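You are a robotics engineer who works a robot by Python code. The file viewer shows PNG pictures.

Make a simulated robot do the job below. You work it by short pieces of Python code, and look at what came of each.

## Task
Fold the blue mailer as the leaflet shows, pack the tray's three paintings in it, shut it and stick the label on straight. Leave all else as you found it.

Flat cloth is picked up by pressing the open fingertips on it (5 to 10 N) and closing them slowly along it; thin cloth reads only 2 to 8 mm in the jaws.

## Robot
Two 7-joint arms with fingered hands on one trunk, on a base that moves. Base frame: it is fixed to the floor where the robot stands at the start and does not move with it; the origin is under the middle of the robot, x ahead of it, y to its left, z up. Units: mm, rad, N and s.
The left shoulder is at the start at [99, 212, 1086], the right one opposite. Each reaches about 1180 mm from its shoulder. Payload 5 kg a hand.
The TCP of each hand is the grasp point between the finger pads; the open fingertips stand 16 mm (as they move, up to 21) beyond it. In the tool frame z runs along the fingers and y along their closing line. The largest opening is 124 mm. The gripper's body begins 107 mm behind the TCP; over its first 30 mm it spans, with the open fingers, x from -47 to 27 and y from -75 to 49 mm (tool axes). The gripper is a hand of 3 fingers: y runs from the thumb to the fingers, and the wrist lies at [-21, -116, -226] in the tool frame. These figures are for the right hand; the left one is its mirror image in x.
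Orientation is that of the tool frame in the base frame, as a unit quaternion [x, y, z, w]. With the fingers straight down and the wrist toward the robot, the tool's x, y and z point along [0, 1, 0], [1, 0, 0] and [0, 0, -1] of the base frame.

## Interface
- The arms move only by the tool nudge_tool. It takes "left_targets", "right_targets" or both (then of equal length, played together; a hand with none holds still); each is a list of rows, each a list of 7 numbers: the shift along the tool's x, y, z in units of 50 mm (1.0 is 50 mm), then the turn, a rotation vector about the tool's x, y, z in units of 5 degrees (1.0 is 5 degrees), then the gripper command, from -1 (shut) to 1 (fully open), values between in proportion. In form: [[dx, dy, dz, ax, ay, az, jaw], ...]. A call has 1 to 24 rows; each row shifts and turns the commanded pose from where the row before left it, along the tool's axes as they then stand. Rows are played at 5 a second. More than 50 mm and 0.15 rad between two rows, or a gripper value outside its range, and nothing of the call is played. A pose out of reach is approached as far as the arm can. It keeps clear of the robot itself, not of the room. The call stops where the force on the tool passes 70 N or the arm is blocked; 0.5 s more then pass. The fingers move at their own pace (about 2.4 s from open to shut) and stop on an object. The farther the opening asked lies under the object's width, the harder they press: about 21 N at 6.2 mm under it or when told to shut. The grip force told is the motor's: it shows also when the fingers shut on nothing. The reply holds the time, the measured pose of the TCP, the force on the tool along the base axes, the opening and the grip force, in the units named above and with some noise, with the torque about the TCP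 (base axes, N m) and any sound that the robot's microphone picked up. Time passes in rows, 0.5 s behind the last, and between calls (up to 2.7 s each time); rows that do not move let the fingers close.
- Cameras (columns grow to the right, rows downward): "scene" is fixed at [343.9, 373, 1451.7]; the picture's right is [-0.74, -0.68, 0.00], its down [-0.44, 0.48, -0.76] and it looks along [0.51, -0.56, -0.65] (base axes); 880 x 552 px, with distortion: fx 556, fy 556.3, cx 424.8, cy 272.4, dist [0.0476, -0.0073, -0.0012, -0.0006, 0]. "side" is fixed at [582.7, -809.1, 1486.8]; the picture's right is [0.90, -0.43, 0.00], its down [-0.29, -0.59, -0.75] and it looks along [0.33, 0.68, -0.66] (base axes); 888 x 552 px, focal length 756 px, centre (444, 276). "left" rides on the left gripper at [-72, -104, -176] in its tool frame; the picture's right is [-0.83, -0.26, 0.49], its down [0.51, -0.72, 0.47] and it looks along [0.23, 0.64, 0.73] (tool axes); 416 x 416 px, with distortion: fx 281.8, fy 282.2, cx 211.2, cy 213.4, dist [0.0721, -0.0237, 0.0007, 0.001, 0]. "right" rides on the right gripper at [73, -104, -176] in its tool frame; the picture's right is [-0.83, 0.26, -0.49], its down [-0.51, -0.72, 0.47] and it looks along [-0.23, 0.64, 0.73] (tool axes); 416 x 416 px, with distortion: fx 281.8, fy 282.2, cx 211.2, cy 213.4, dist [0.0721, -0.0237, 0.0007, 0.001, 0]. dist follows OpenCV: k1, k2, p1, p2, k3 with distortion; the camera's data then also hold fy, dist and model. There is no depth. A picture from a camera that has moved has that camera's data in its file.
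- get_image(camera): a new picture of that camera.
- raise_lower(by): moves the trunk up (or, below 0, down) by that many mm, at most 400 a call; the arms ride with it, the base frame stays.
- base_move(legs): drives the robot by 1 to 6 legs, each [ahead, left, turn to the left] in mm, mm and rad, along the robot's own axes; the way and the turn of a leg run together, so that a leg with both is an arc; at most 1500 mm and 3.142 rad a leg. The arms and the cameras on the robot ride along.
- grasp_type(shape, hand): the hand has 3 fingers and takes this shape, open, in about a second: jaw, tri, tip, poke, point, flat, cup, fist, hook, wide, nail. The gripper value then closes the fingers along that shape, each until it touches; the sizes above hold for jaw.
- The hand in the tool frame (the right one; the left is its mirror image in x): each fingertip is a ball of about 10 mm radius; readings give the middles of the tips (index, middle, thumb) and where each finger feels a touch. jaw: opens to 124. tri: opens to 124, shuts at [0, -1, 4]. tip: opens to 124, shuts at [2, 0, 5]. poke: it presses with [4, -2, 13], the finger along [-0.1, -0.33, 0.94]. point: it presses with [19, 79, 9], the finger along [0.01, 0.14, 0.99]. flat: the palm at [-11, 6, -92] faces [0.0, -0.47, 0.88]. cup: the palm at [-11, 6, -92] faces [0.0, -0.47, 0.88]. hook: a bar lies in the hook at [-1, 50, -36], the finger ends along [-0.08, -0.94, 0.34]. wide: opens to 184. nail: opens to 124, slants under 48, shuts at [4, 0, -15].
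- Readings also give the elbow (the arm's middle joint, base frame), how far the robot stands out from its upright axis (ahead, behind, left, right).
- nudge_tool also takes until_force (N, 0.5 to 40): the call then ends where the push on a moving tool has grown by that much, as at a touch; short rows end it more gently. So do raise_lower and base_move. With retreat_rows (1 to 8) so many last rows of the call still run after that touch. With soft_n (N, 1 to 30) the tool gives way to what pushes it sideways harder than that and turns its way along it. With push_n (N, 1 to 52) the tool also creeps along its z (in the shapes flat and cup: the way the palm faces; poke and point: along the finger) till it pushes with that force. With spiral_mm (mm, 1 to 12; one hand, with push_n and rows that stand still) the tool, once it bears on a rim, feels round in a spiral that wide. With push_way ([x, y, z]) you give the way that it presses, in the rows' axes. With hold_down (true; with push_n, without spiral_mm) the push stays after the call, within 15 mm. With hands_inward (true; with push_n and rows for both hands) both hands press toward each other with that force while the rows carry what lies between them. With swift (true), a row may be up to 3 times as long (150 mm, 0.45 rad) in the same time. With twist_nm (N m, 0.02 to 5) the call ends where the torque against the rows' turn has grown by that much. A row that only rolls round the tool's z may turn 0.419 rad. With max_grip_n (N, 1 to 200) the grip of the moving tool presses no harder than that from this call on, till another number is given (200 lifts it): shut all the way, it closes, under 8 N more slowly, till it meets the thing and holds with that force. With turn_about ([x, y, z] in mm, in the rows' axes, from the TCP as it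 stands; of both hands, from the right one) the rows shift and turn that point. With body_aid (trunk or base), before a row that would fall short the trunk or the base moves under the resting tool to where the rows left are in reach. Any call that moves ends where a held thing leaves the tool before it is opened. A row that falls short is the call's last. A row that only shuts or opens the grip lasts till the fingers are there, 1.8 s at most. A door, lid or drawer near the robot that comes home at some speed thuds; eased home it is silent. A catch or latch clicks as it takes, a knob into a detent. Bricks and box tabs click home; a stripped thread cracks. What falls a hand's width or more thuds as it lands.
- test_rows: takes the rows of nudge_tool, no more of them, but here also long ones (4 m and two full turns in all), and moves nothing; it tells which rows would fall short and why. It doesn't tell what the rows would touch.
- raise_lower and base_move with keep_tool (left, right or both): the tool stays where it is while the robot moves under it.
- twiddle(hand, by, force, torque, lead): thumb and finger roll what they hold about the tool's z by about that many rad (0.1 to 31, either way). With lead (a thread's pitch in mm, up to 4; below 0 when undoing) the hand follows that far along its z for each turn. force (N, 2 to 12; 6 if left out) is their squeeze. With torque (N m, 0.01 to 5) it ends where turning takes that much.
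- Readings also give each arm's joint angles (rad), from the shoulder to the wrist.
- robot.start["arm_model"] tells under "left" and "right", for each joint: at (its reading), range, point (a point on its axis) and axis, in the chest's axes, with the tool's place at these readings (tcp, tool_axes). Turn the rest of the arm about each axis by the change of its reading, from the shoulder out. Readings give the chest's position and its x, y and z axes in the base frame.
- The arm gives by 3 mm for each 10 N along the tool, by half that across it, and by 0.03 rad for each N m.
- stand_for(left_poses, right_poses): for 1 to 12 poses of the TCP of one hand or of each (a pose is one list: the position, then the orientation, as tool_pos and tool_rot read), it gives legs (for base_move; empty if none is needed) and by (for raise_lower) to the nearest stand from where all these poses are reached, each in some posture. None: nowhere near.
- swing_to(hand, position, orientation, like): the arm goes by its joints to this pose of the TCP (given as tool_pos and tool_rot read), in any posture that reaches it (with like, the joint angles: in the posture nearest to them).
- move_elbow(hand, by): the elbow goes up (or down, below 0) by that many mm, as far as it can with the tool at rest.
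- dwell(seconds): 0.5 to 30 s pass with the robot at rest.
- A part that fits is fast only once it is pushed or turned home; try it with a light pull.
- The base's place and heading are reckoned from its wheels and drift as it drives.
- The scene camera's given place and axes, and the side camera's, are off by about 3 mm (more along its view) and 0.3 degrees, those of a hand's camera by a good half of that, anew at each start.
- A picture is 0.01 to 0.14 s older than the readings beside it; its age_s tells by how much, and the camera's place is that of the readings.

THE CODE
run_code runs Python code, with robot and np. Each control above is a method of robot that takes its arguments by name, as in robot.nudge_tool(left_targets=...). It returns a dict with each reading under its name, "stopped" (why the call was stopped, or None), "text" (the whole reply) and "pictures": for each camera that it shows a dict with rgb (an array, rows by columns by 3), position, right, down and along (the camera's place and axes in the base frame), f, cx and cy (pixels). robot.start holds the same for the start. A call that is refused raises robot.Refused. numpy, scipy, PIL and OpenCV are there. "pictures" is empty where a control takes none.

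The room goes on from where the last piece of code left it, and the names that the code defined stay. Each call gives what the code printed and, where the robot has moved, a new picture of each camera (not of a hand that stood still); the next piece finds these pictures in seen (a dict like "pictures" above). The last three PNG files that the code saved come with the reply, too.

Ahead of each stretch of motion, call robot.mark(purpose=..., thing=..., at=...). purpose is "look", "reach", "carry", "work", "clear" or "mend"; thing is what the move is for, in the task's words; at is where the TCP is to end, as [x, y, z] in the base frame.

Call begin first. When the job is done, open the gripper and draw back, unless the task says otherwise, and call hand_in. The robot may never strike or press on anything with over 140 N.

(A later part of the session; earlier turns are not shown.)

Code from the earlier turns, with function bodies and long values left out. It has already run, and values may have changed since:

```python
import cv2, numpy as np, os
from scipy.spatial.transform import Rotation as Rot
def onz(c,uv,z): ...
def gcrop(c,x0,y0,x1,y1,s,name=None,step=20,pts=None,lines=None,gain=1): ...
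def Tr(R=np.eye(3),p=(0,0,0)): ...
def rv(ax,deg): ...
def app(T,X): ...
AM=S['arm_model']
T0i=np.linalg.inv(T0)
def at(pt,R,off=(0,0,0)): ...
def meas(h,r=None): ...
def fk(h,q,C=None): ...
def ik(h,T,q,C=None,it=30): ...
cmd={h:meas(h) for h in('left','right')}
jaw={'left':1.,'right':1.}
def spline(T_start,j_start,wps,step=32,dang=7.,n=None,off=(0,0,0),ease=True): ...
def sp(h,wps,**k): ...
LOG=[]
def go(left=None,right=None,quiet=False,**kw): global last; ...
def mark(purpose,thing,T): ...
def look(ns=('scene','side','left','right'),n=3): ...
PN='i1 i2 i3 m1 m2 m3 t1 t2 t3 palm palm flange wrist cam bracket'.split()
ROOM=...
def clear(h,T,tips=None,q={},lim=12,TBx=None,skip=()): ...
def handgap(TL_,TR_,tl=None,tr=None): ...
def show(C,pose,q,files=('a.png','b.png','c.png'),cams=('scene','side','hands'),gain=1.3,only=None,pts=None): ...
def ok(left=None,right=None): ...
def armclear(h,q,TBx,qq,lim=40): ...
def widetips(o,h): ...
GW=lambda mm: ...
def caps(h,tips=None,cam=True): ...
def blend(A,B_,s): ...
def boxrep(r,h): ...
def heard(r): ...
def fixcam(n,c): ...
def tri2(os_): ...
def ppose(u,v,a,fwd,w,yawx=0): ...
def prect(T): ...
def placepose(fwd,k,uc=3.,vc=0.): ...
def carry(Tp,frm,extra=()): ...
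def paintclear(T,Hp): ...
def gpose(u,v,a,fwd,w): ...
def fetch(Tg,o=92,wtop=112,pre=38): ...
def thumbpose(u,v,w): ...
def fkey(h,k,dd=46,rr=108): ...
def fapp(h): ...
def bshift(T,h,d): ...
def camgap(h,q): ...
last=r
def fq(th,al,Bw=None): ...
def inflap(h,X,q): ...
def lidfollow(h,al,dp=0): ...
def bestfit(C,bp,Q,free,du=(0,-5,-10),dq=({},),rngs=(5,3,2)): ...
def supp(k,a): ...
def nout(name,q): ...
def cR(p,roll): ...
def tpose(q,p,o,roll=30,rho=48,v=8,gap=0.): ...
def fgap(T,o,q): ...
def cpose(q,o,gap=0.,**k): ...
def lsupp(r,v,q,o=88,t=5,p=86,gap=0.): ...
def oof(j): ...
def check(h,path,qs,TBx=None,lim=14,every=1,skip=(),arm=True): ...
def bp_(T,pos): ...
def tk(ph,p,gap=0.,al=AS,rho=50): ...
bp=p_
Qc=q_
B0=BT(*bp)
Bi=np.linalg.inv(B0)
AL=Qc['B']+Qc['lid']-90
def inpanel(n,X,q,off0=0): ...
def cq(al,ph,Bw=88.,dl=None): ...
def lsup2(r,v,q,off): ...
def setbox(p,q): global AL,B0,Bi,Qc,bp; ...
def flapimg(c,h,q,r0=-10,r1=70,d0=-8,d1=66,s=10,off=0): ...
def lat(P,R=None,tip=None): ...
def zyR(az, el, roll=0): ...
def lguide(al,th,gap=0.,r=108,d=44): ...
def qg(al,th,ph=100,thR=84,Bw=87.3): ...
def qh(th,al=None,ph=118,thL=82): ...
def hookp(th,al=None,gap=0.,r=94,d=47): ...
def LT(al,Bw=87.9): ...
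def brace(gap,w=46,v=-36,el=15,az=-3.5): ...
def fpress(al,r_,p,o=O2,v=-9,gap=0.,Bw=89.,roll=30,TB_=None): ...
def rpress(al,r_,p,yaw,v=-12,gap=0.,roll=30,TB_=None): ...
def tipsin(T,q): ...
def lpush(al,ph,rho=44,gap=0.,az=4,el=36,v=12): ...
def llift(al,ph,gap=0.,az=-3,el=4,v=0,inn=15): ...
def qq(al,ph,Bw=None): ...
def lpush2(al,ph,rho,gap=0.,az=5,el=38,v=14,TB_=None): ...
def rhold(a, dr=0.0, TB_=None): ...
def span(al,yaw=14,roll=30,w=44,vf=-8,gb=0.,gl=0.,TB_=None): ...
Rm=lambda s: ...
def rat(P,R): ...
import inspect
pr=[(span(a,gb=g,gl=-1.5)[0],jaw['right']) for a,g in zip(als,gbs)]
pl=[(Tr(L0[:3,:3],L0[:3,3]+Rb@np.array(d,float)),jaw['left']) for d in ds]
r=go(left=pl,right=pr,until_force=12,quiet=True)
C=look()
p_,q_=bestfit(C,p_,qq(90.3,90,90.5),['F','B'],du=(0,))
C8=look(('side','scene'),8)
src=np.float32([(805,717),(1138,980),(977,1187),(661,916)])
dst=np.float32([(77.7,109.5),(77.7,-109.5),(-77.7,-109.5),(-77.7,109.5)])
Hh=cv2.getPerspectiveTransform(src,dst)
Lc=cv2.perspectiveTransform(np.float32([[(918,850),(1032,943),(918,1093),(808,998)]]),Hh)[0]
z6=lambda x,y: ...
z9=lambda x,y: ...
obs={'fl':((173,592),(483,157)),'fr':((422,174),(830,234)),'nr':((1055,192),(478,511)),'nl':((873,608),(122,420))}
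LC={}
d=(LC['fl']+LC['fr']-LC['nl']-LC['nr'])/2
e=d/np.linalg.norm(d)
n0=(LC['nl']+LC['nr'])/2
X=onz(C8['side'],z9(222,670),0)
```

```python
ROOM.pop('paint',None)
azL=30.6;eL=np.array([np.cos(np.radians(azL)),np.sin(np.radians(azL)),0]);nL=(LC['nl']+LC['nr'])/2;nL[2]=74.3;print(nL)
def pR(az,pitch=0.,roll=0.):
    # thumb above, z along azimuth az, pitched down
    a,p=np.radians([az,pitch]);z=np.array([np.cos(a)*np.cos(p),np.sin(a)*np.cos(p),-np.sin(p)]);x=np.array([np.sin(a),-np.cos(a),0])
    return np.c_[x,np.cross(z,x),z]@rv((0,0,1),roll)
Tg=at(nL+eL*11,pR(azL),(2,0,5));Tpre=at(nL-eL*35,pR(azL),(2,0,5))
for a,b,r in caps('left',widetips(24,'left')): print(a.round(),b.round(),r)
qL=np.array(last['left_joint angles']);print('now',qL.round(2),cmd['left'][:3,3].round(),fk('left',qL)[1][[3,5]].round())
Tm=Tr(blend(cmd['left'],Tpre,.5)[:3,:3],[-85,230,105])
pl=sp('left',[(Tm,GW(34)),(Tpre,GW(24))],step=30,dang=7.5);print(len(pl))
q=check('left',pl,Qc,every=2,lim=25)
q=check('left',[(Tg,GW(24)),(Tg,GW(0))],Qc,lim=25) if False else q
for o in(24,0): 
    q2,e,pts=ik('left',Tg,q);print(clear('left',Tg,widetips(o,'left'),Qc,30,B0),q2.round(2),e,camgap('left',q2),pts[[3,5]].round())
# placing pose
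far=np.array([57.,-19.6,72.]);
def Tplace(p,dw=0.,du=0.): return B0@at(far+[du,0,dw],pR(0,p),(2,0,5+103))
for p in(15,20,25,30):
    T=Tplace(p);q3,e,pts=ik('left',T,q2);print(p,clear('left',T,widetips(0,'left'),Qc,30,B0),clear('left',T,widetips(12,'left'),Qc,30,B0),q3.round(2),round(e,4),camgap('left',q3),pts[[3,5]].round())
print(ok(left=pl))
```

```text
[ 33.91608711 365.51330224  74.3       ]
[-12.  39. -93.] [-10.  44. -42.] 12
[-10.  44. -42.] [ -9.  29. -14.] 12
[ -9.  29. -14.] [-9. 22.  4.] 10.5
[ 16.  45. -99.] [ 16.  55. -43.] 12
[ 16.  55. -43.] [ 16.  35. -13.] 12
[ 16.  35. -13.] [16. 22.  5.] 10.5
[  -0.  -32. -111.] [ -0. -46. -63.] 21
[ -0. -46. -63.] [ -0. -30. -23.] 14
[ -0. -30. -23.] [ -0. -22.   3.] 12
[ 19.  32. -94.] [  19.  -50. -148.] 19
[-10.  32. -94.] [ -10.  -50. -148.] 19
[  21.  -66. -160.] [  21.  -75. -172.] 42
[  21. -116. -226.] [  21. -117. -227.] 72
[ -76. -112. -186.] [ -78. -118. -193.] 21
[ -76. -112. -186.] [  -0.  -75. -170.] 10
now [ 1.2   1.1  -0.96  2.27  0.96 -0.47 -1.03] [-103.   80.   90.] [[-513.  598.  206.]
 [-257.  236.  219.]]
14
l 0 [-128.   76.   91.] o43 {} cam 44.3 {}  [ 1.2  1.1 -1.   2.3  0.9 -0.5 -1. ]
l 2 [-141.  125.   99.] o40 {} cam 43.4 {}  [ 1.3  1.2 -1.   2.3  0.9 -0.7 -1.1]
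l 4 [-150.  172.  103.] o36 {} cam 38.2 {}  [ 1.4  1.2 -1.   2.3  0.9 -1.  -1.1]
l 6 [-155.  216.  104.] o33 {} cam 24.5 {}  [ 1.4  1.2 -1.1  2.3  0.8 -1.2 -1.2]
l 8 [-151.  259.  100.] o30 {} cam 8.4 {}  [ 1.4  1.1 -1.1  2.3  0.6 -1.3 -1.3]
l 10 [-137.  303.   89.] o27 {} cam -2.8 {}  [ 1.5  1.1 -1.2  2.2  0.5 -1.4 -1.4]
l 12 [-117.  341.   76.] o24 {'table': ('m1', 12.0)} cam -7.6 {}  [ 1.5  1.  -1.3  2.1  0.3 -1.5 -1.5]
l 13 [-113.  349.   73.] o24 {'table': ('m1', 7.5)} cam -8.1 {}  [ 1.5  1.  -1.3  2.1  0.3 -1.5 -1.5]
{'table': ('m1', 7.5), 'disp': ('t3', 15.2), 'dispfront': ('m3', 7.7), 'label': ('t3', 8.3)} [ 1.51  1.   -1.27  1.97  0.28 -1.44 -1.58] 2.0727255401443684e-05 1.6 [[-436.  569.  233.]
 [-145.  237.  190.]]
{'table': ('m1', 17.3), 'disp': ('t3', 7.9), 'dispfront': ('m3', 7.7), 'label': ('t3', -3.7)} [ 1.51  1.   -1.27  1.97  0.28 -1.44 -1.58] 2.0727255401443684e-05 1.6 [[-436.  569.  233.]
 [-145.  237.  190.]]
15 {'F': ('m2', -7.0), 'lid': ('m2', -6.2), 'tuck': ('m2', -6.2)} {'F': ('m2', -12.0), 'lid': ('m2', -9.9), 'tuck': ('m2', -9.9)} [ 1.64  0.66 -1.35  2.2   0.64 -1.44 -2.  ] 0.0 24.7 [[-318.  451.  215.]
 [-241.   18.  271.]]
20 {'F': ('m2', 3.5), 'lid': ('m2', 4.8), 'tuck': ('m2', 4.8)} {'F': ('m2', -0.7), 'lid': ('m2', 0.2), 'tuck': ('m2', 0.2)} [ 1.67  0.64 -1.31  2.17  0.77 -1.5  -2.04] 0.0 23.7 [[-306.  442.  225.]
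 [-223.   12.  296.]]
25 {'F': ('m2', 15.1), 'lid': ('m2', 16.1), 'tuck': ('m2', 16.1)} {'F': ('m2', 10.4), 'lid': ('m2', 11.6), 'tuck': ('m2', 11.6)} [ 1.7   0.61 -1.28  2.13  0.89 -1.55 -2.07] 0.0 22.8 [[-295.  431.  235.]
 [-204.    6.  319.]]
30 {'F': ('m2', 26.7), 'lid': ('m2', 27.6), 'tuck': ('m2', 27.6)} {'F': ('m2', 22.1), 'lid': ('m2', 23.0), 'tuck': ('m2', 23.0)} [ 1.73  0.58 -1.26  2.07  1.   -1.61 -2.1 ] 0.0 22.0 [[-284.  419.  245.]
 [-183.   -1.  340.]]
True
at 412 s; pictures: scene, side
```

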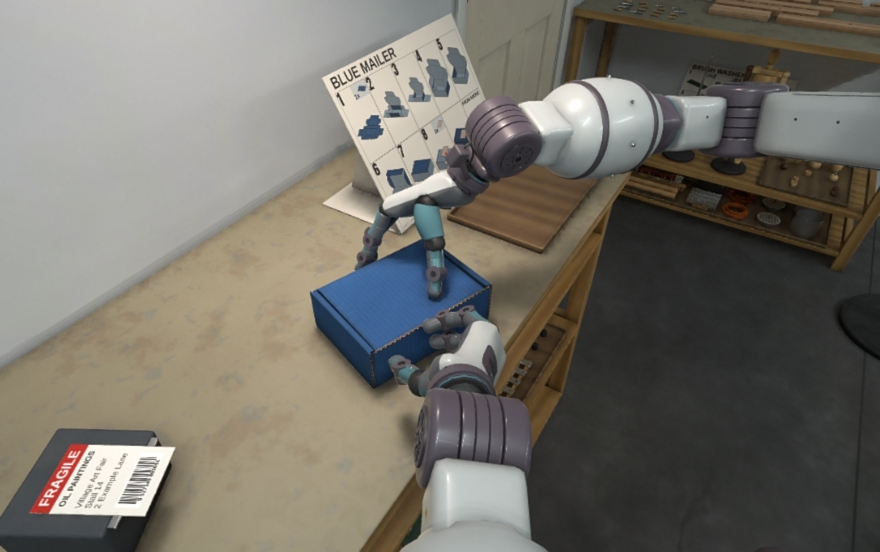

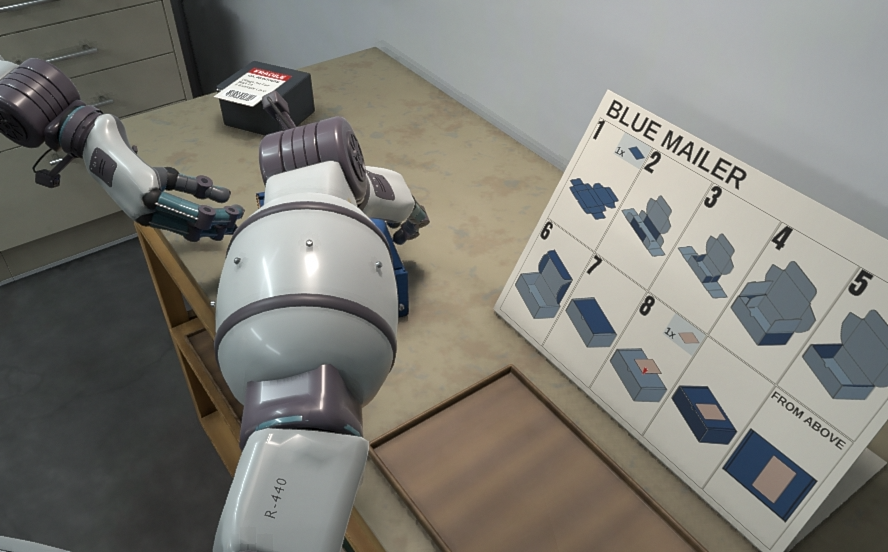

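```python
qR=np.array(last['right_joint angles']);print(qR.round(2),fk('right',qR)[1][[3,5]].round())
TP=Tplace(22)
def rrub(u,v,w,yaw,p,roll=0,o=20):
    R=rv((0,0,1),yaw)@cR(p,roll);t=np.array(widetips(o,'right'));return B0@at((u,v,w),R,(t[0]+t[1])/2)
for yaw in(0,20,40,60,90):
  for p in(0,-15,-30):
    o=20;T=rrub(47,-19.6,83,yaw,p,0,o);path=spline(cmd['right'],0,[(T,0)]);q=qR
    for Tt,_ in path: q,e,pts=ik('right',Tt,q)
    T2=rrub(-50,-19.6,83,yaw,p,0,o);q2,e2,_=ik('right',T2,q)
    print(yaw,p,q.round(2),'e%.3f'%e,camgap('right',q),pts[[3,5]].round().tolist(),handgap(TP,T,widetips(0,'left'),widetips(o,'right')),armclear('right',q,B0,Qc),'|',q2[4:].round(2),camgap('right',q2),[app(Bi@T,t).round().tolist() for t in widetips(o,'right')])
```

```text
[ 1.61  0.71 -1.18  1.84  0.97 -1.12  1.37] [[-329. -525.  217.]
 [ -78. -165.  274.]]
0 0 [ 1.82  0.51 -1.38  1.83  0.7  -1.69  1.53] e0.000 45.3 [[-257.0, -440.0, 271.0], [-101.0, -27.0, 314.0]] ('wrist', 'wrist', -24) {} | [ 0.7  -1.84  1.69] 45.3 [[47.0, -7.0, 83.0], [47.0, -32.0, 83.0], [7.0, -16.0, 85.0]]
0 -15 [ 1.85  0.49 -1.33  1.68  0.98 -1.67  1.43] e0.000 45.3 [[-250.0, -433.0, 284.0], [-40.0, -48.0, 342.0]] ('t3', 't2', 18) {} | [ 0.99 -1.78  1.62] 45.3 [[47.0, -7.0, 83.0], [47.0, -32.0, 83.0], [9.0, -16.0, 95.0]]
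0 -30 [ 1.86  0.45 -1.29  1.49  1.23 -1.7   1.3 ] e0.000 45.3 [[-242.0, -418.0, 291.0], [25.0, -70.0, 351.0]] ('t3', 't3', 28) {} | [ 1.24 -1.75  1.51] 45.3 [[47.0, -7.0, 83.0], [47.0, -32.0, 83.0], [13.0, -16.0, 105.0]]
20 0 [ 1.81  0.6  -1.36  1.88  0.76 -1.45  1.22] e0.000 45.3 [[-277.0, -480.0, 273.0], [-102.0, -75.0, 314.0]] ('wrist', 'wrist', -3) {} | [ 0.72 -1.6   1.38] 45.3 [[43.0, -8.0, 83.0], [51.0, -31.0, 83.0], [8.0, -30.0, 85.0]]
20 -15 [ 1.86  0.54 -1.34  1.7   1.04 -1.52  1.09] e0.000 45.3 [[-259.0, -454.0, 291.0], [-38.0, -73.0, 342.0]] ('t3', 't2', 21) {} | [ 1.02 -1.62  1.28] 45.3 [[43.0, -8.0, 83.0], [51.0, -31.0, 83.0], [10.0, -29.0, 95.0]]
20 -30 [ 1.89  0.46 -1.33  1.48  1.27 -1.63  0.95] e0.000 45.3 [[-240.0, -418.0, 301.0], [31.0, -71.0, 351.0]] ('t3', 't3', 30) {} | [ 1.28 -1.68  1.16] 45.3 [[43.0, -8.0, 83.0], [51.0, -31.0, 83.0], [14.0, -28.0, 105.0]]
40 0 [ 1.8   0.67 -1.34  1.86  0.9  -1.22  0.84] e0.000 45.3 [[-295.0, -509.0, 276.0], [-87.0, -120.0, 314.0]] ('wrist', 'cam', 8) {} | [ 0.82 -1.34  1.03] 45.3 [[39.0, -10.0, 83.0], [55.0, -29.0, 83.0], [14.0, -43.0, 85.0]]
40 -15 [ 1.87  0.57 -1.35  1.68  1.14 -1.4   0.71] e0.000 45.3 [[-265.0, -467.0, 295.0], [-27.0, -96.0, 342.0]] ('t3', 't2', 31) {} | [ 1.1  -1.47  0.92] 45.3 [[39.0, -10.0, 83.0], [55.0, -29.0, 83.0], [15.0, -41.0, 95.0]]
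40 -30 [ 1.91  0.45 -1.36  1.45  1.32 -1.58  0.6 ] e0.000 45.3 [[-238.0, -416.0, 309.0], [37.0, -71.0, 351.0]] ('t3', 't3', 37) {} | [ 1.32 -1.62  0.81] 45.3 [[39.0, -10.0, 83.0], [55.0, -29.0, 83.0], [19.0, -39.0, 105.0]]
60 0 [ 1.8   0.7  -1.32  1.79  1.14 -1.06  0.38] e0.000 45.3 [[-305.0, -522.0, 278.0], [-57.0, -157.0, 314.0]] ('wrist', 'cam', 40) {} | [ 1.02 -1.13  0.6 ] 45.3 [[36.0, -13.0, 83.0], [58.0, -26.0, 83.0], [24.0, -52.0, 85.0]]
60 -15 [ 1.87  0.58 -1.34  1.63  1.28 -1.32  0.31] e0.000 45.3 [[-267.0, -472.0, 297.0], [-9.0, -114.0, 342.0]] ('t3', 't2', 44) {} | [ 1.22 -1.36  0.52] 45.3 [[36.0, -13.0, 83.0], [58.0, -26.0, 83.0], [25.0, -51.0, 95.0]]
60 -30 [ 1.93  0.44 -1.38  1.43  1.37 -1.55  0.24] e0.000 45.3 [[-235.0, -411.0, 315.0], [43.0, -68.0, 351.0]] ('t3', 't2', 46) {} | [ 1.36 -1.58  0.46] 45.3 [[36.0, -13.0, 83.0], [58.0, -26.0, 83.0], [27.0, -47.0, 105.0]]
90 0 [ 1.77  0.66 -1.25  1.61  1.56 -1.09 -0.4 ] e0.000 42.6 [[-297.0, -507.0, 267.0], [7.0, -188.0, 314.0]] ('t3', 'i2', 48) {} | [ 1.45 -1.06 -0.17] 45.2 [[34.0, -20.0, 83.0], [59.0, -20.0, 83.0], [43.0, -60.0, 85.0]]
90 -15 [ 1.87  0.55 -1.32  1.52  1.49 -1.33 -0.32] e0.000 40.3 [[-261.0, -460.0, 295.0], [27.0, -127.0, 342.0]] ('t3', 'i2', 50) {} | [ 1.43 -1.32 -0.1 ] 44.5 [[34.0, -20.0, 83.0], [59.0, -20.0, 83.0], [43.0, -58.0, 95.0]]
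90 -30 [ 1.94  0.42 -1.4   1.4   1.45 -1.54 -0.28] e0.000 37.2 [[-231.0, -403.0, 320.0], [49.0, -61.0, 351.0]] ('t3', 'i2', 53) {} | [ 1.43 -1.55 -0.06] 43.1 [[35.0, -19.0, 83.0], [60.0, -20.0, 83.0], [43.0, -53.0, 105.0]]
at 412 s; pictures: none, as the robot has not moved
```

```python
def rr3(u,v,w,yaw=65,p=0):
    return B0@at((u,v,w),rv((0,0,1),yaw)@cR(p,0),(-2,0,4))
Tg=at(nL+eL*11,pR(azL,7),(2,0,5));Tpre=at(nL-eL*30+[0,0,2],pR(azL,7),(2,0,5))
Tm=Tr(blend(cmd['left'],Tpre,.55)[:3,:3],[-72,235,104])
pl=sp('left',[(Tm,GW(32)),(Tpre,GW(20))],step=30,dang=7.5)
R0_=cmd['right'];Rb=B0[:3,:3];TW=rr3(48,-60,140,60,-3)
W1=Tr(R0_[:3,:3],R0_[:3,3]+Rb@[2,0,24]);W2=Tr(blend(R0_,TW,.25)[:3,:3],R0_[:3,3]+Rb@[10,-8,54])
pr=sp('right',[(W1,jaw['right']),(W2,GW(108)),(TW,GW(8))],step=22,dang=7.5,n=len(pl))
print(len(pl),len(pr))
check('left',pl,Qc,every=2,lim=25);check('right',pr,Qc,lim=20)
print(ok(pl,pr))
```

```text
14 14
l 0 [-128.   75.   91.] o43 {} cam 44.3 {}  [ 1.2  1.1 -1.   2.3  1.  -0.5 -1. ]
l 2 [-138.  120.   99.] o39 {} cam 43.3 {}  [ 1.3  1.2 -1.   2.3  1.  -0.7 -1.1]
l 4 [-142.  166.  102.] o36 {} cam 38.0 {}  [ 1.4  1.2 -1.   2.3  0.9 -1.  -1.2]
l 6 [-144.  211.  103.] o32 {} cam 24.3 {}  [ 1.5  1.1 -1.1  2.3  0.9 -1.1 -1.3]
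l 8 [-141.  256.  100.] o28 {} cam 8.9 {}  [ 1.5  1.1 -1.1  2.2  0.8 -1.3 -1.4]
l 10 [-129.  303.   91.] o24 {} cam -1.3 {}  [ 1.5  1.1 -1.2  2.2  0.6 -1.4 -1.5]
l 12 [-113.  344.   79.] o20 {'table': ('m1', 21.5)} cam -5.2 {}  [ 1.5  1.  -1.3  2.1  0.5 -1.5 -1.6]
l 13 [-110.  353.   76.] o19 {'table': ('m1', 17.3), 'label': ('t3', 20.4)} cam -5.5 {}  [ 1.5  1.  -1.3  2.1  0.4 -1.5 -1.6]
r 0 [ 21. -11.  77.] o124 {'B': ('i3', 1.7), 'lid': ('i3', 2.9), 'tuck': ('t3', 19.8)} cam 45.3 {}  [ 1.6  0.7 -1.2  1.8  1.  -1.1  1.4]
r 1 [ 23. -12.  92.] o124 {'B': ('i3', 6.0), 'lid': ('i3', 6.0)} cam 45.3 {}  [ 1.6  0.7 -1.2  1.9  1.  -1.1  1.4]
r 2 [ 25. -13. 105.] o118 {'B': ('m3', 10.6), 'lid': ('m3', 10.6)} cam 45.3 {}  [ 1.7  0.7 -1.2  1.8  1.  -1.2  1.3]
r 3 [ 29. -16. 117.] o112 {} cam 45.3 {}  [ 1.7  0.7 -1.2  1.8  1.1 -1.2  1.2]
r 4 [ 31. -20. 124.] o106 {} cam 45.3 {}  [ 1.7  0.7 -1.2  1.8  1.1 -1.2  1.1]
r 5 [ 33. -24. 128.] o93 {} cam 45.3 {}  [ 1.7  0.7 -1.2  1.8  1.1 -1.2  1. ]
r 6 [ 35. -28. 132.] o81 {} cam 45.3 {}  [ 1.8  0.7 -1.2  1.8  1.1 -1.2  0.9]
r 7 [ 37. -33. 136.] o69 {} cam 45.3 {}  [ 1.8  0.7 -1.2  1.8  1.2 -1.2  0.8]
r 8 [ 39. -37. 138.] o57 {} cam 45.3 {}  [ 1.8  0.7 -1.2  1.8  1.2 -1.2  0.7]
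r 9 [ 40. -42. 141.] o45 {} cam 45.3 {}  [ 1.8  0.7 -1.2  1.8  1.2 -1.2  0.6]
r 10 [ 42. -47. 142.] o33 {} cam 45.3 {}  [ 1.8  0.7 -1.2  1.8  1.2 -1.2  0.5]
r 11 [ 44. -53. 144.] o21 {} cam 45.3 {}  [ 1.8  0.7 -1.3  1.8  1.2 -1.2  0.4]
r 12 [ 46. -57. 144.] o12 {} cam 45.3 {}  [ 1.8  0.7 -1.3  1.8  1.2 -1.2  0.3]
r 13 [ 46. -59. 144.] o7 {} cam 45.3 {}  [ 1.9  0.7 -1.3  1.8  1.2 -1.2  0.3]
True
at 414 s; pictures: scene, side
```

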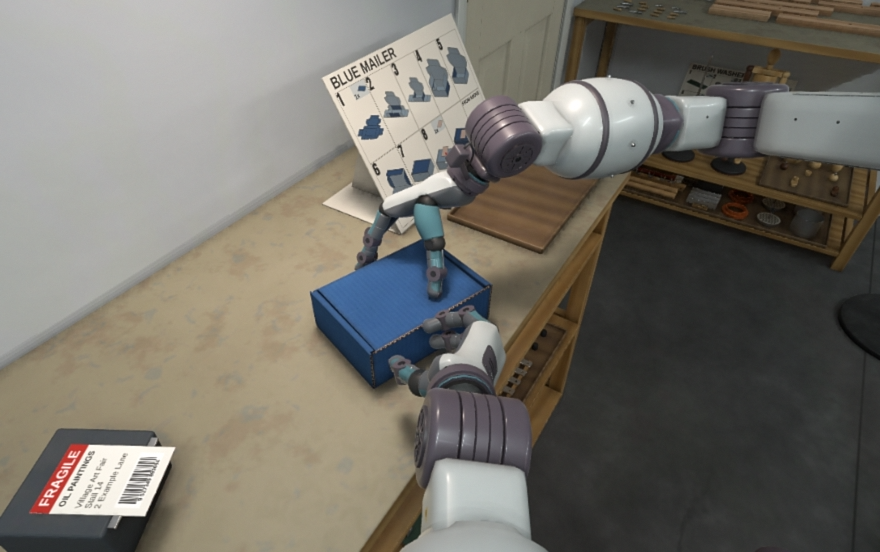

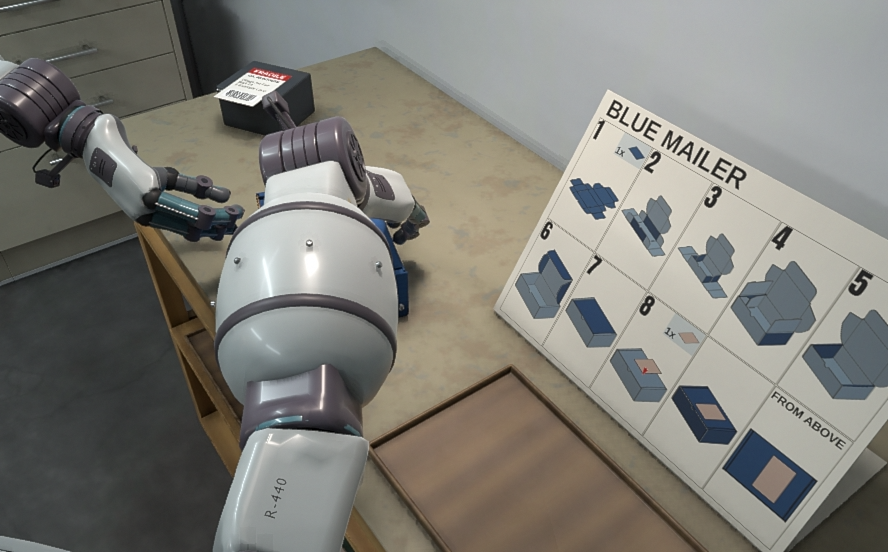

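```python
pr=sp('right',[(W1,jaw['right']),(W2,GW(120)),(TW,GW(8))],step=22,dang=7.5,n=len(pl))
mark('reach','label on its dispenser',pl[-1][0])
r=go(left=pl,right=pr)
C=look(n=4);p_,q_=bestfit(C,bp,Qc,['lid','F','B'],du=(0,),dq=({},{'lid':-3},{'lid':-6}))
show(C,p_,q_,files=('a.png','b.png'),cams=('scene','right'))
Lb=[np.array([LC[k] for k in('fl','fr','nr','nl','fl')])]
gcrop(C['left'],0,0,416,416,3,'c.png',lines=Lb)
```

```text
t 418.3 stopped: None ["left joints allow a turn about the tool's z of: [1.571, -6.283]", "right joints allow a turn about the tool's z of: [2.793, -3.142]"]
  left tcp [  4.4 351.2  76.6] off [ 1.6  1.7 -0.3] 0.5deg F [ 0.4 -0.8 -0.2] open 22.5 0.2 elbow [-436.  574.  244.] q [1.545, 1.025, -1.276, 2.049, 0.445, -1.511, -1.59]
     tips [[1.7, 360.1, 58.0], [13.6, 338.2, 57.0], [9.4, 354.3, 95.4]] {"left joints allow a turn about the tool's z of": [1.571, -6.283]}
  right tcp [ 21.  -93.6 144.9] off [ 1.  -3.4 -0.1] 0.4deg F [0.4 0.5 0.1] open 10.5 0.1 elbow [-302. -529.  300.] q [1.85, 0.716, -1.257, 1.772, 1.243, -1.19, 0.316]
     tips [[24.3, -79.4, 140.2], [40.6, -96.4, 140.5], [10.8, -103.2, 143.2]] {"right joints allow a turn about the tool's z of": [2.793, -3.142]}
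pose [ -6.66 -19.59 -18.59] {'lid': (80.1, 65), 'F': (89.0, 44), 'B': (92.0, 54)} n 281 med 0.28 [281, 280, 280]
at 418 s; pictures: scene, right, left, side, a.png, b.png, c.png
```

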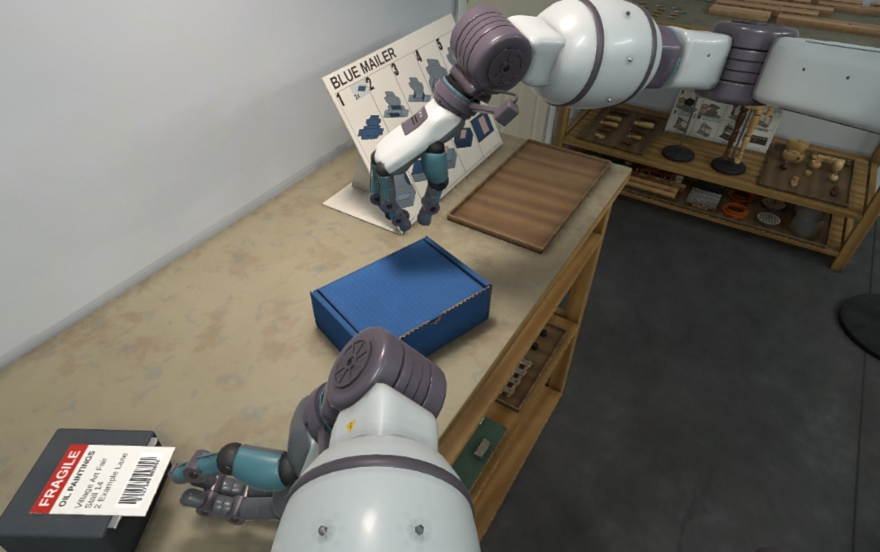

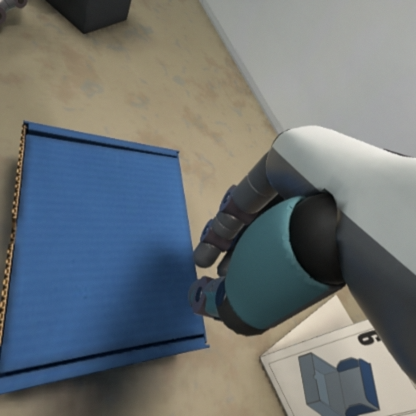

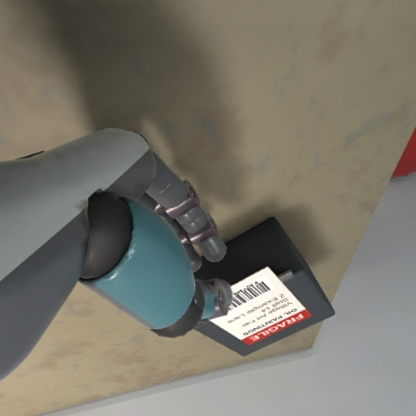

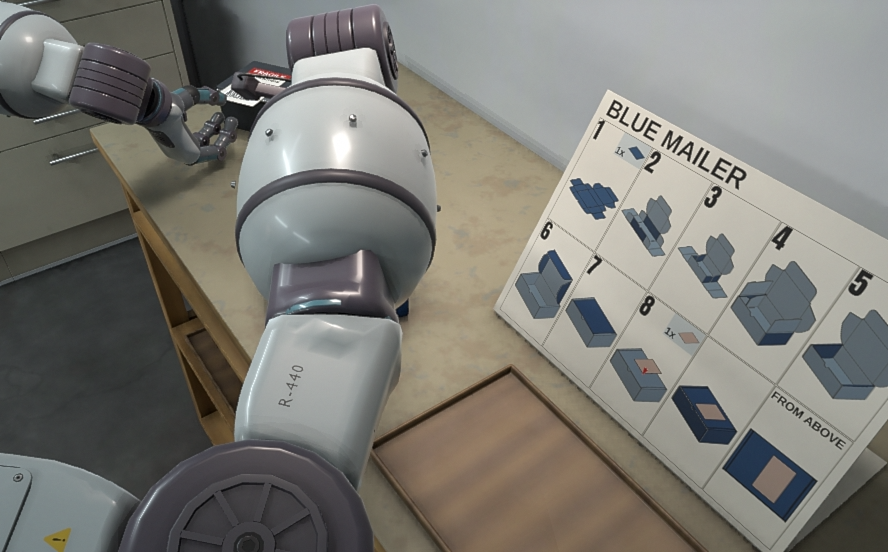

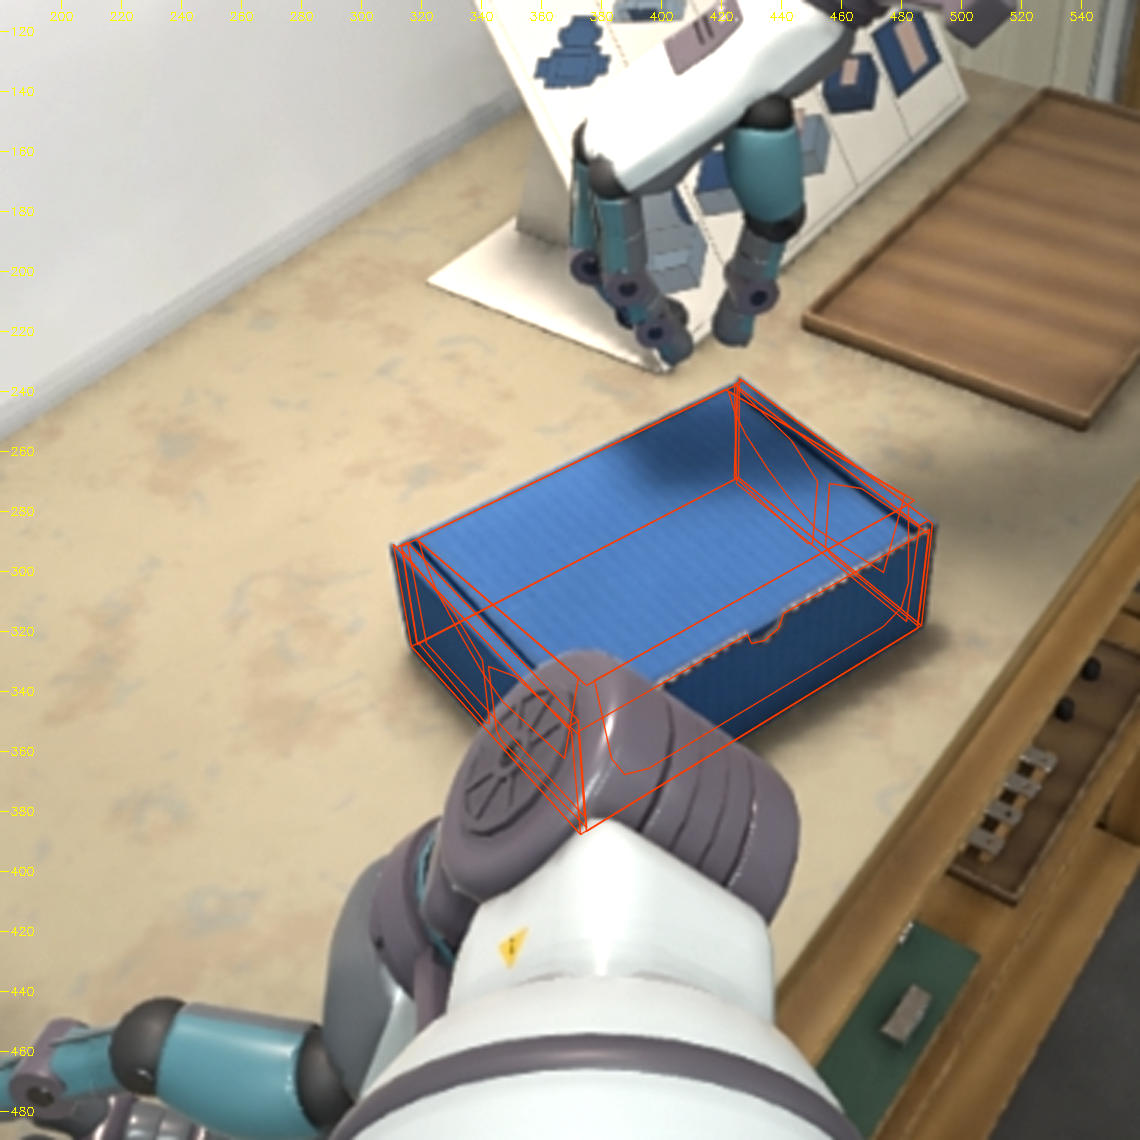

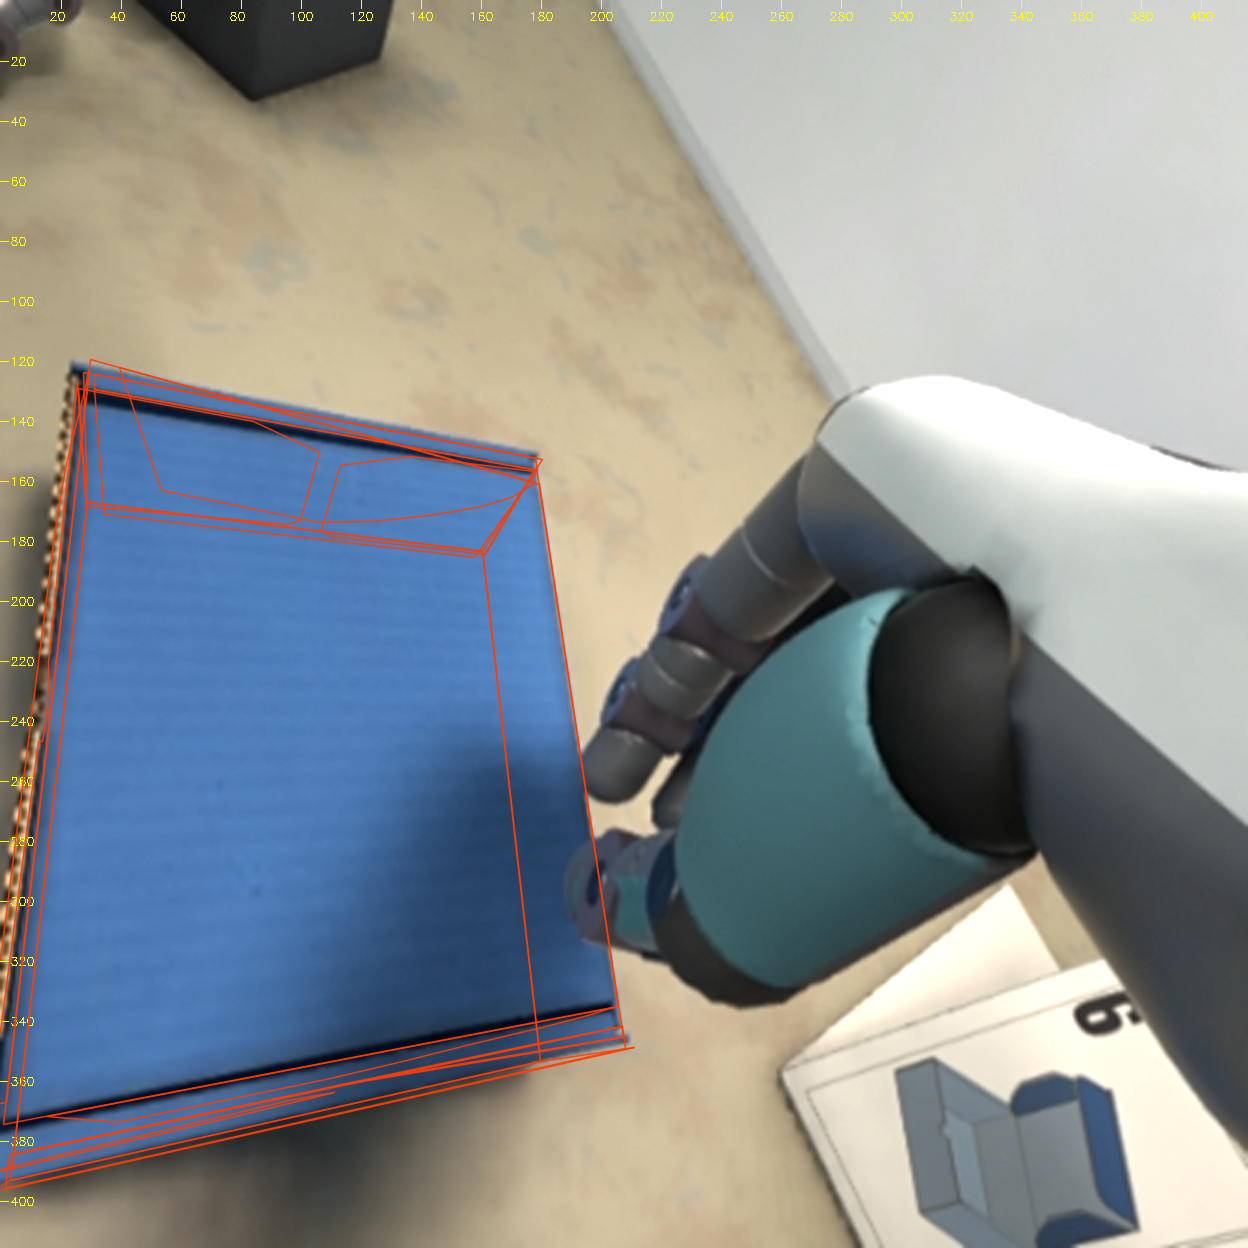

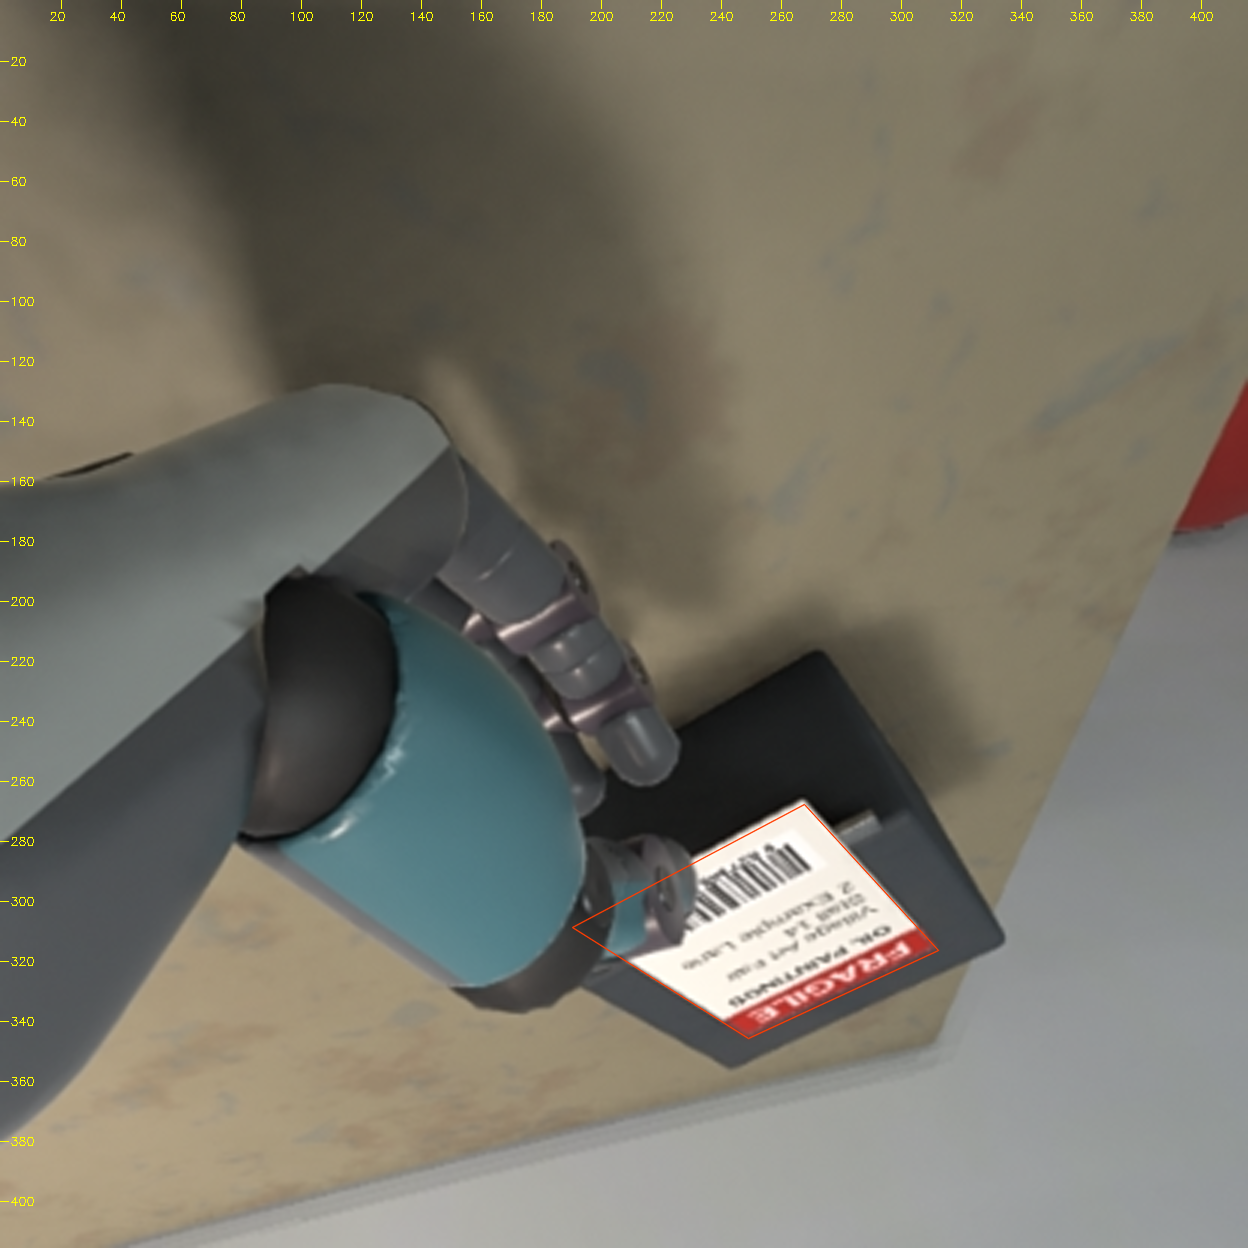

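```python
def mavg(h,n=8):
    Ms=[meas(h,robot.get_image(camera=h)) for _ in range(n)]
    return Tr(Rot.from_matrix([M[:3,:3] for M in Ms]).mean().as_matrix(),np.mean([M[:3,3] for M in Ms],0))
for h in('left','right'):
    M=mavg(h);print(h,(M[:3,3]-cmd[h][:3,3]).round(1),np.degrees(Rot.from_matrix(M[:3,:3]@cmd[h][:3,:3].T).as_rotvec()).round(2));cmd[h]=M
setbox(p_,{**q_,'B':91.,'lid':89.})
Tg=at(nL+eL*10.5,pR(azL,7),(2,0,5))
pl=sp('left',[(Tg,GW(20))],step=12)
mark('reach','label, pinch its free end',Tg)
r=go(left=pl,until_force=5)
if not r['stopped']:
    Cg=look(('left','scene'),3)
    gcrop(Cg['left'],120,160,380,400,4,'a.png',lines=Lb);gcrop(Cg['scene'],0,400,300,552,4,'b.png')
    print([ (np.array([ (app(meas('left'),t)-nL)@eL, app(meas('left'),t)[2]-nL[2]])).round(1) for t in r['left_fingertips']])
```

```text
Traceback (most recent call last):
  File "code241", line 6, in <module>
    M=mavg(h);print(h,(M[:3,3]-cmd[h][:3,3]).round(1),np.degrees(Rot.from_matrix(M[:3,:3]@cmd[h][:3,:3].T).as_rotvec()).round(2));cmd[h]=M
  File "code241", line 3, in mavg
    Ms=[meas(h,robot.get_image(camera=h)) for _ in range(n)]
        ~~~~^^^^^^^^^^^^^^^^^^^^^^^^^^^^^
  File "code10", line 10, in meas
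    r=r or last; return T0i@Tr(Rot.from_quat(r[h+'_tool_rot']).as_matrix(),r[h+'_tool_pos'])
                                             ~^^^^^^^^^^^^^^^
KeyError: 'left_tool_rot'
at 418 s; pictures: none, as the robot has not moved
```

```python
def camT(c): 
    A=np.c_[c['right'],c['down'],c['along']];u,s,vt=np.linalg.svd(A);return T0i@Tr(u@vt,c['position'])
print(last['pictures'].keys())
XC={}
for h in('left','right'):
    Xs=[np.linalg.inv(meas(h,r_))@camT(r_['pictures'][h]) for r_ in LOG[-40:] if h in r_.get('pictures',{})]
    print(h,len(Xs),np.std([X[:3,3] for X in Xs],0).round(2) if Xs else None)
    if Xs: XC[h]=Tr(Rot.from_matrix([X[:3,:3] for X in Xs]).mean().as_matrix(),np.mean([X[:3,3] for X in Xs],0));print(XC[h][:3,3])
def mavg(h,n=8):
    Ms=[camT(robot.get_image(camera=h)['pictures'][h])@np.linalg.inv(XC[h]) for _ in range(n)]
    print('sd',np.std([M[:3,3] for M in Ms],0).round(2))
    return Tr(Rot.from_matrix([M[:3,:3] for M in Ms]).mean().as_matrix(),np.mean([M[:3,3] for M in Ms],0))
MA={}
for h in XC:
    M=mavg(h);MA[h]=M;print(h,(M[:3,3]-cmd[h][:3,3]).round(1),np.degrees(Rot.from_matrix(M[:3,:3]@cmd[h][:3,:3].T).as_rotvec()).round(2))
```

```text
dict_keys([])
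left 0 None
right 0 None
at 418 s; pictures: none, as the robot has not moved
```

```python
st=robot.start
print([k for k in st.keys()][:40], st['pictures'].keys())
for h in('left','right'):
    XC[h]=np.linalg.inv(meas(h,st))@camT(st['pictures'][h]);print(XC[h][:3,3].round(2))
for h in XC:
    M=mavg(h);MA[h]=M;print(h,(M[:3,3]-cmd[h][:3,3]).round(1),np.degrees(Rot.from_matrix(M[:3,:3]@cmd[h][:3,:3].T).as_rotvec()).round(2),(meas(h)[:3,3]-cmd[h][:3,3]).round(1))
```

```text
['stopped', 'text', 'time', 'left_tool_pos', 'left_tool_rot', 'left_ft_force', 'left_wrist_torque', 'left_grip_width', 'left_grip_force', 'left_shape', 'left_fingertips', 'left_joint angles', 'left_elbow', 'right_tool_pos', 'right_tool_rot', 'right_ft_force', 'right_wrist_torque', 'right_grip_width', 'right_grip_force', 'right_shape', 'right_fingertips', 'right_joint angles', 'right_elbow', 'trunk travel left (down, up)', 'robot x, y, heading', 'stands out', 'chest position', 'chest axes', 'pictures', 'arm_model'] dict_keys(['scene', 'right', 'left', 'side'])
[ -72.01 -103.6  -176.1 ]
[  73.05 -105.55 -176.75]
sd [0. 0. 0.]
left [ 0.2  1.9 -0.1] [ 0.    0.43 -0.2 ] [ 1.6  1.7 -0.3]
sd [0. 0. 0.]
right [ 1.3 -0.2 -1.3] [ 0.06  0.18 -0.38] [ 1.  -3.4 -0.1]
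at 418 s; pictures: none, as the robot has not moved
```

```python
cmd['left']=Tr(cmd['left'][:3,:3],cmd['left'][:3,3]+[.8,1.6,-.2])
cmd['right']=Tr(cmd['right'][:3,:3],cmd['right'][:3,3]+[1.,-1.5,-.6])
setbox(p_,{**q_,'B':91.,'lid':89.})
Tg=at(nL+eL*10.5,pR(azL,7),(2,0,5))
pl=sp('left',[(Tg,GW(20))],step=12)
mark('reach','label, pinch its free end',Tg)
r=go(left=pl,until_force=5)
Cg=look(('left','scene'),3)
gcrop(Cg['left'],120,160,380,400,4,'a.png',lines=Lb);gcrop(Cg['scene'],0,400,300,552,4,'b.png')
print([ (np.array([ (app(meas('left'),t)-nL)@eL, app(meas('left'),t)[2]-nL[2]])).round(1) for t in r['left_fingertips']])
```

```text
t 420.2 stopped: None ["left joints allow a turn about the tool's z of: [1.745, -6.283]"]
  left tcp [ 38.6 368.4  75.7] off [ 1.  -1.7  0.8] 0.5deg F [ 0.7 -0.8 -0.8] open 21.7 0.1 elbow [-430.  573.  244.] q [1.557, 1.009, -1.262, 1.955, 0.463, -1.452, -1.642]
     tips [[36.4, 376.9, 55.2], [49.1, 355.7, 54.9], [43.6, 371.4, 97.0]] {"left joints allow a turn about the tool's z of": [1.745, -6.283]}
[array([  7.9, -19.1]), array([  8. , -19.4]), array([11.3, 22.7])]
at 420 s; pictures: scene, left, side, a.png, b.png
```

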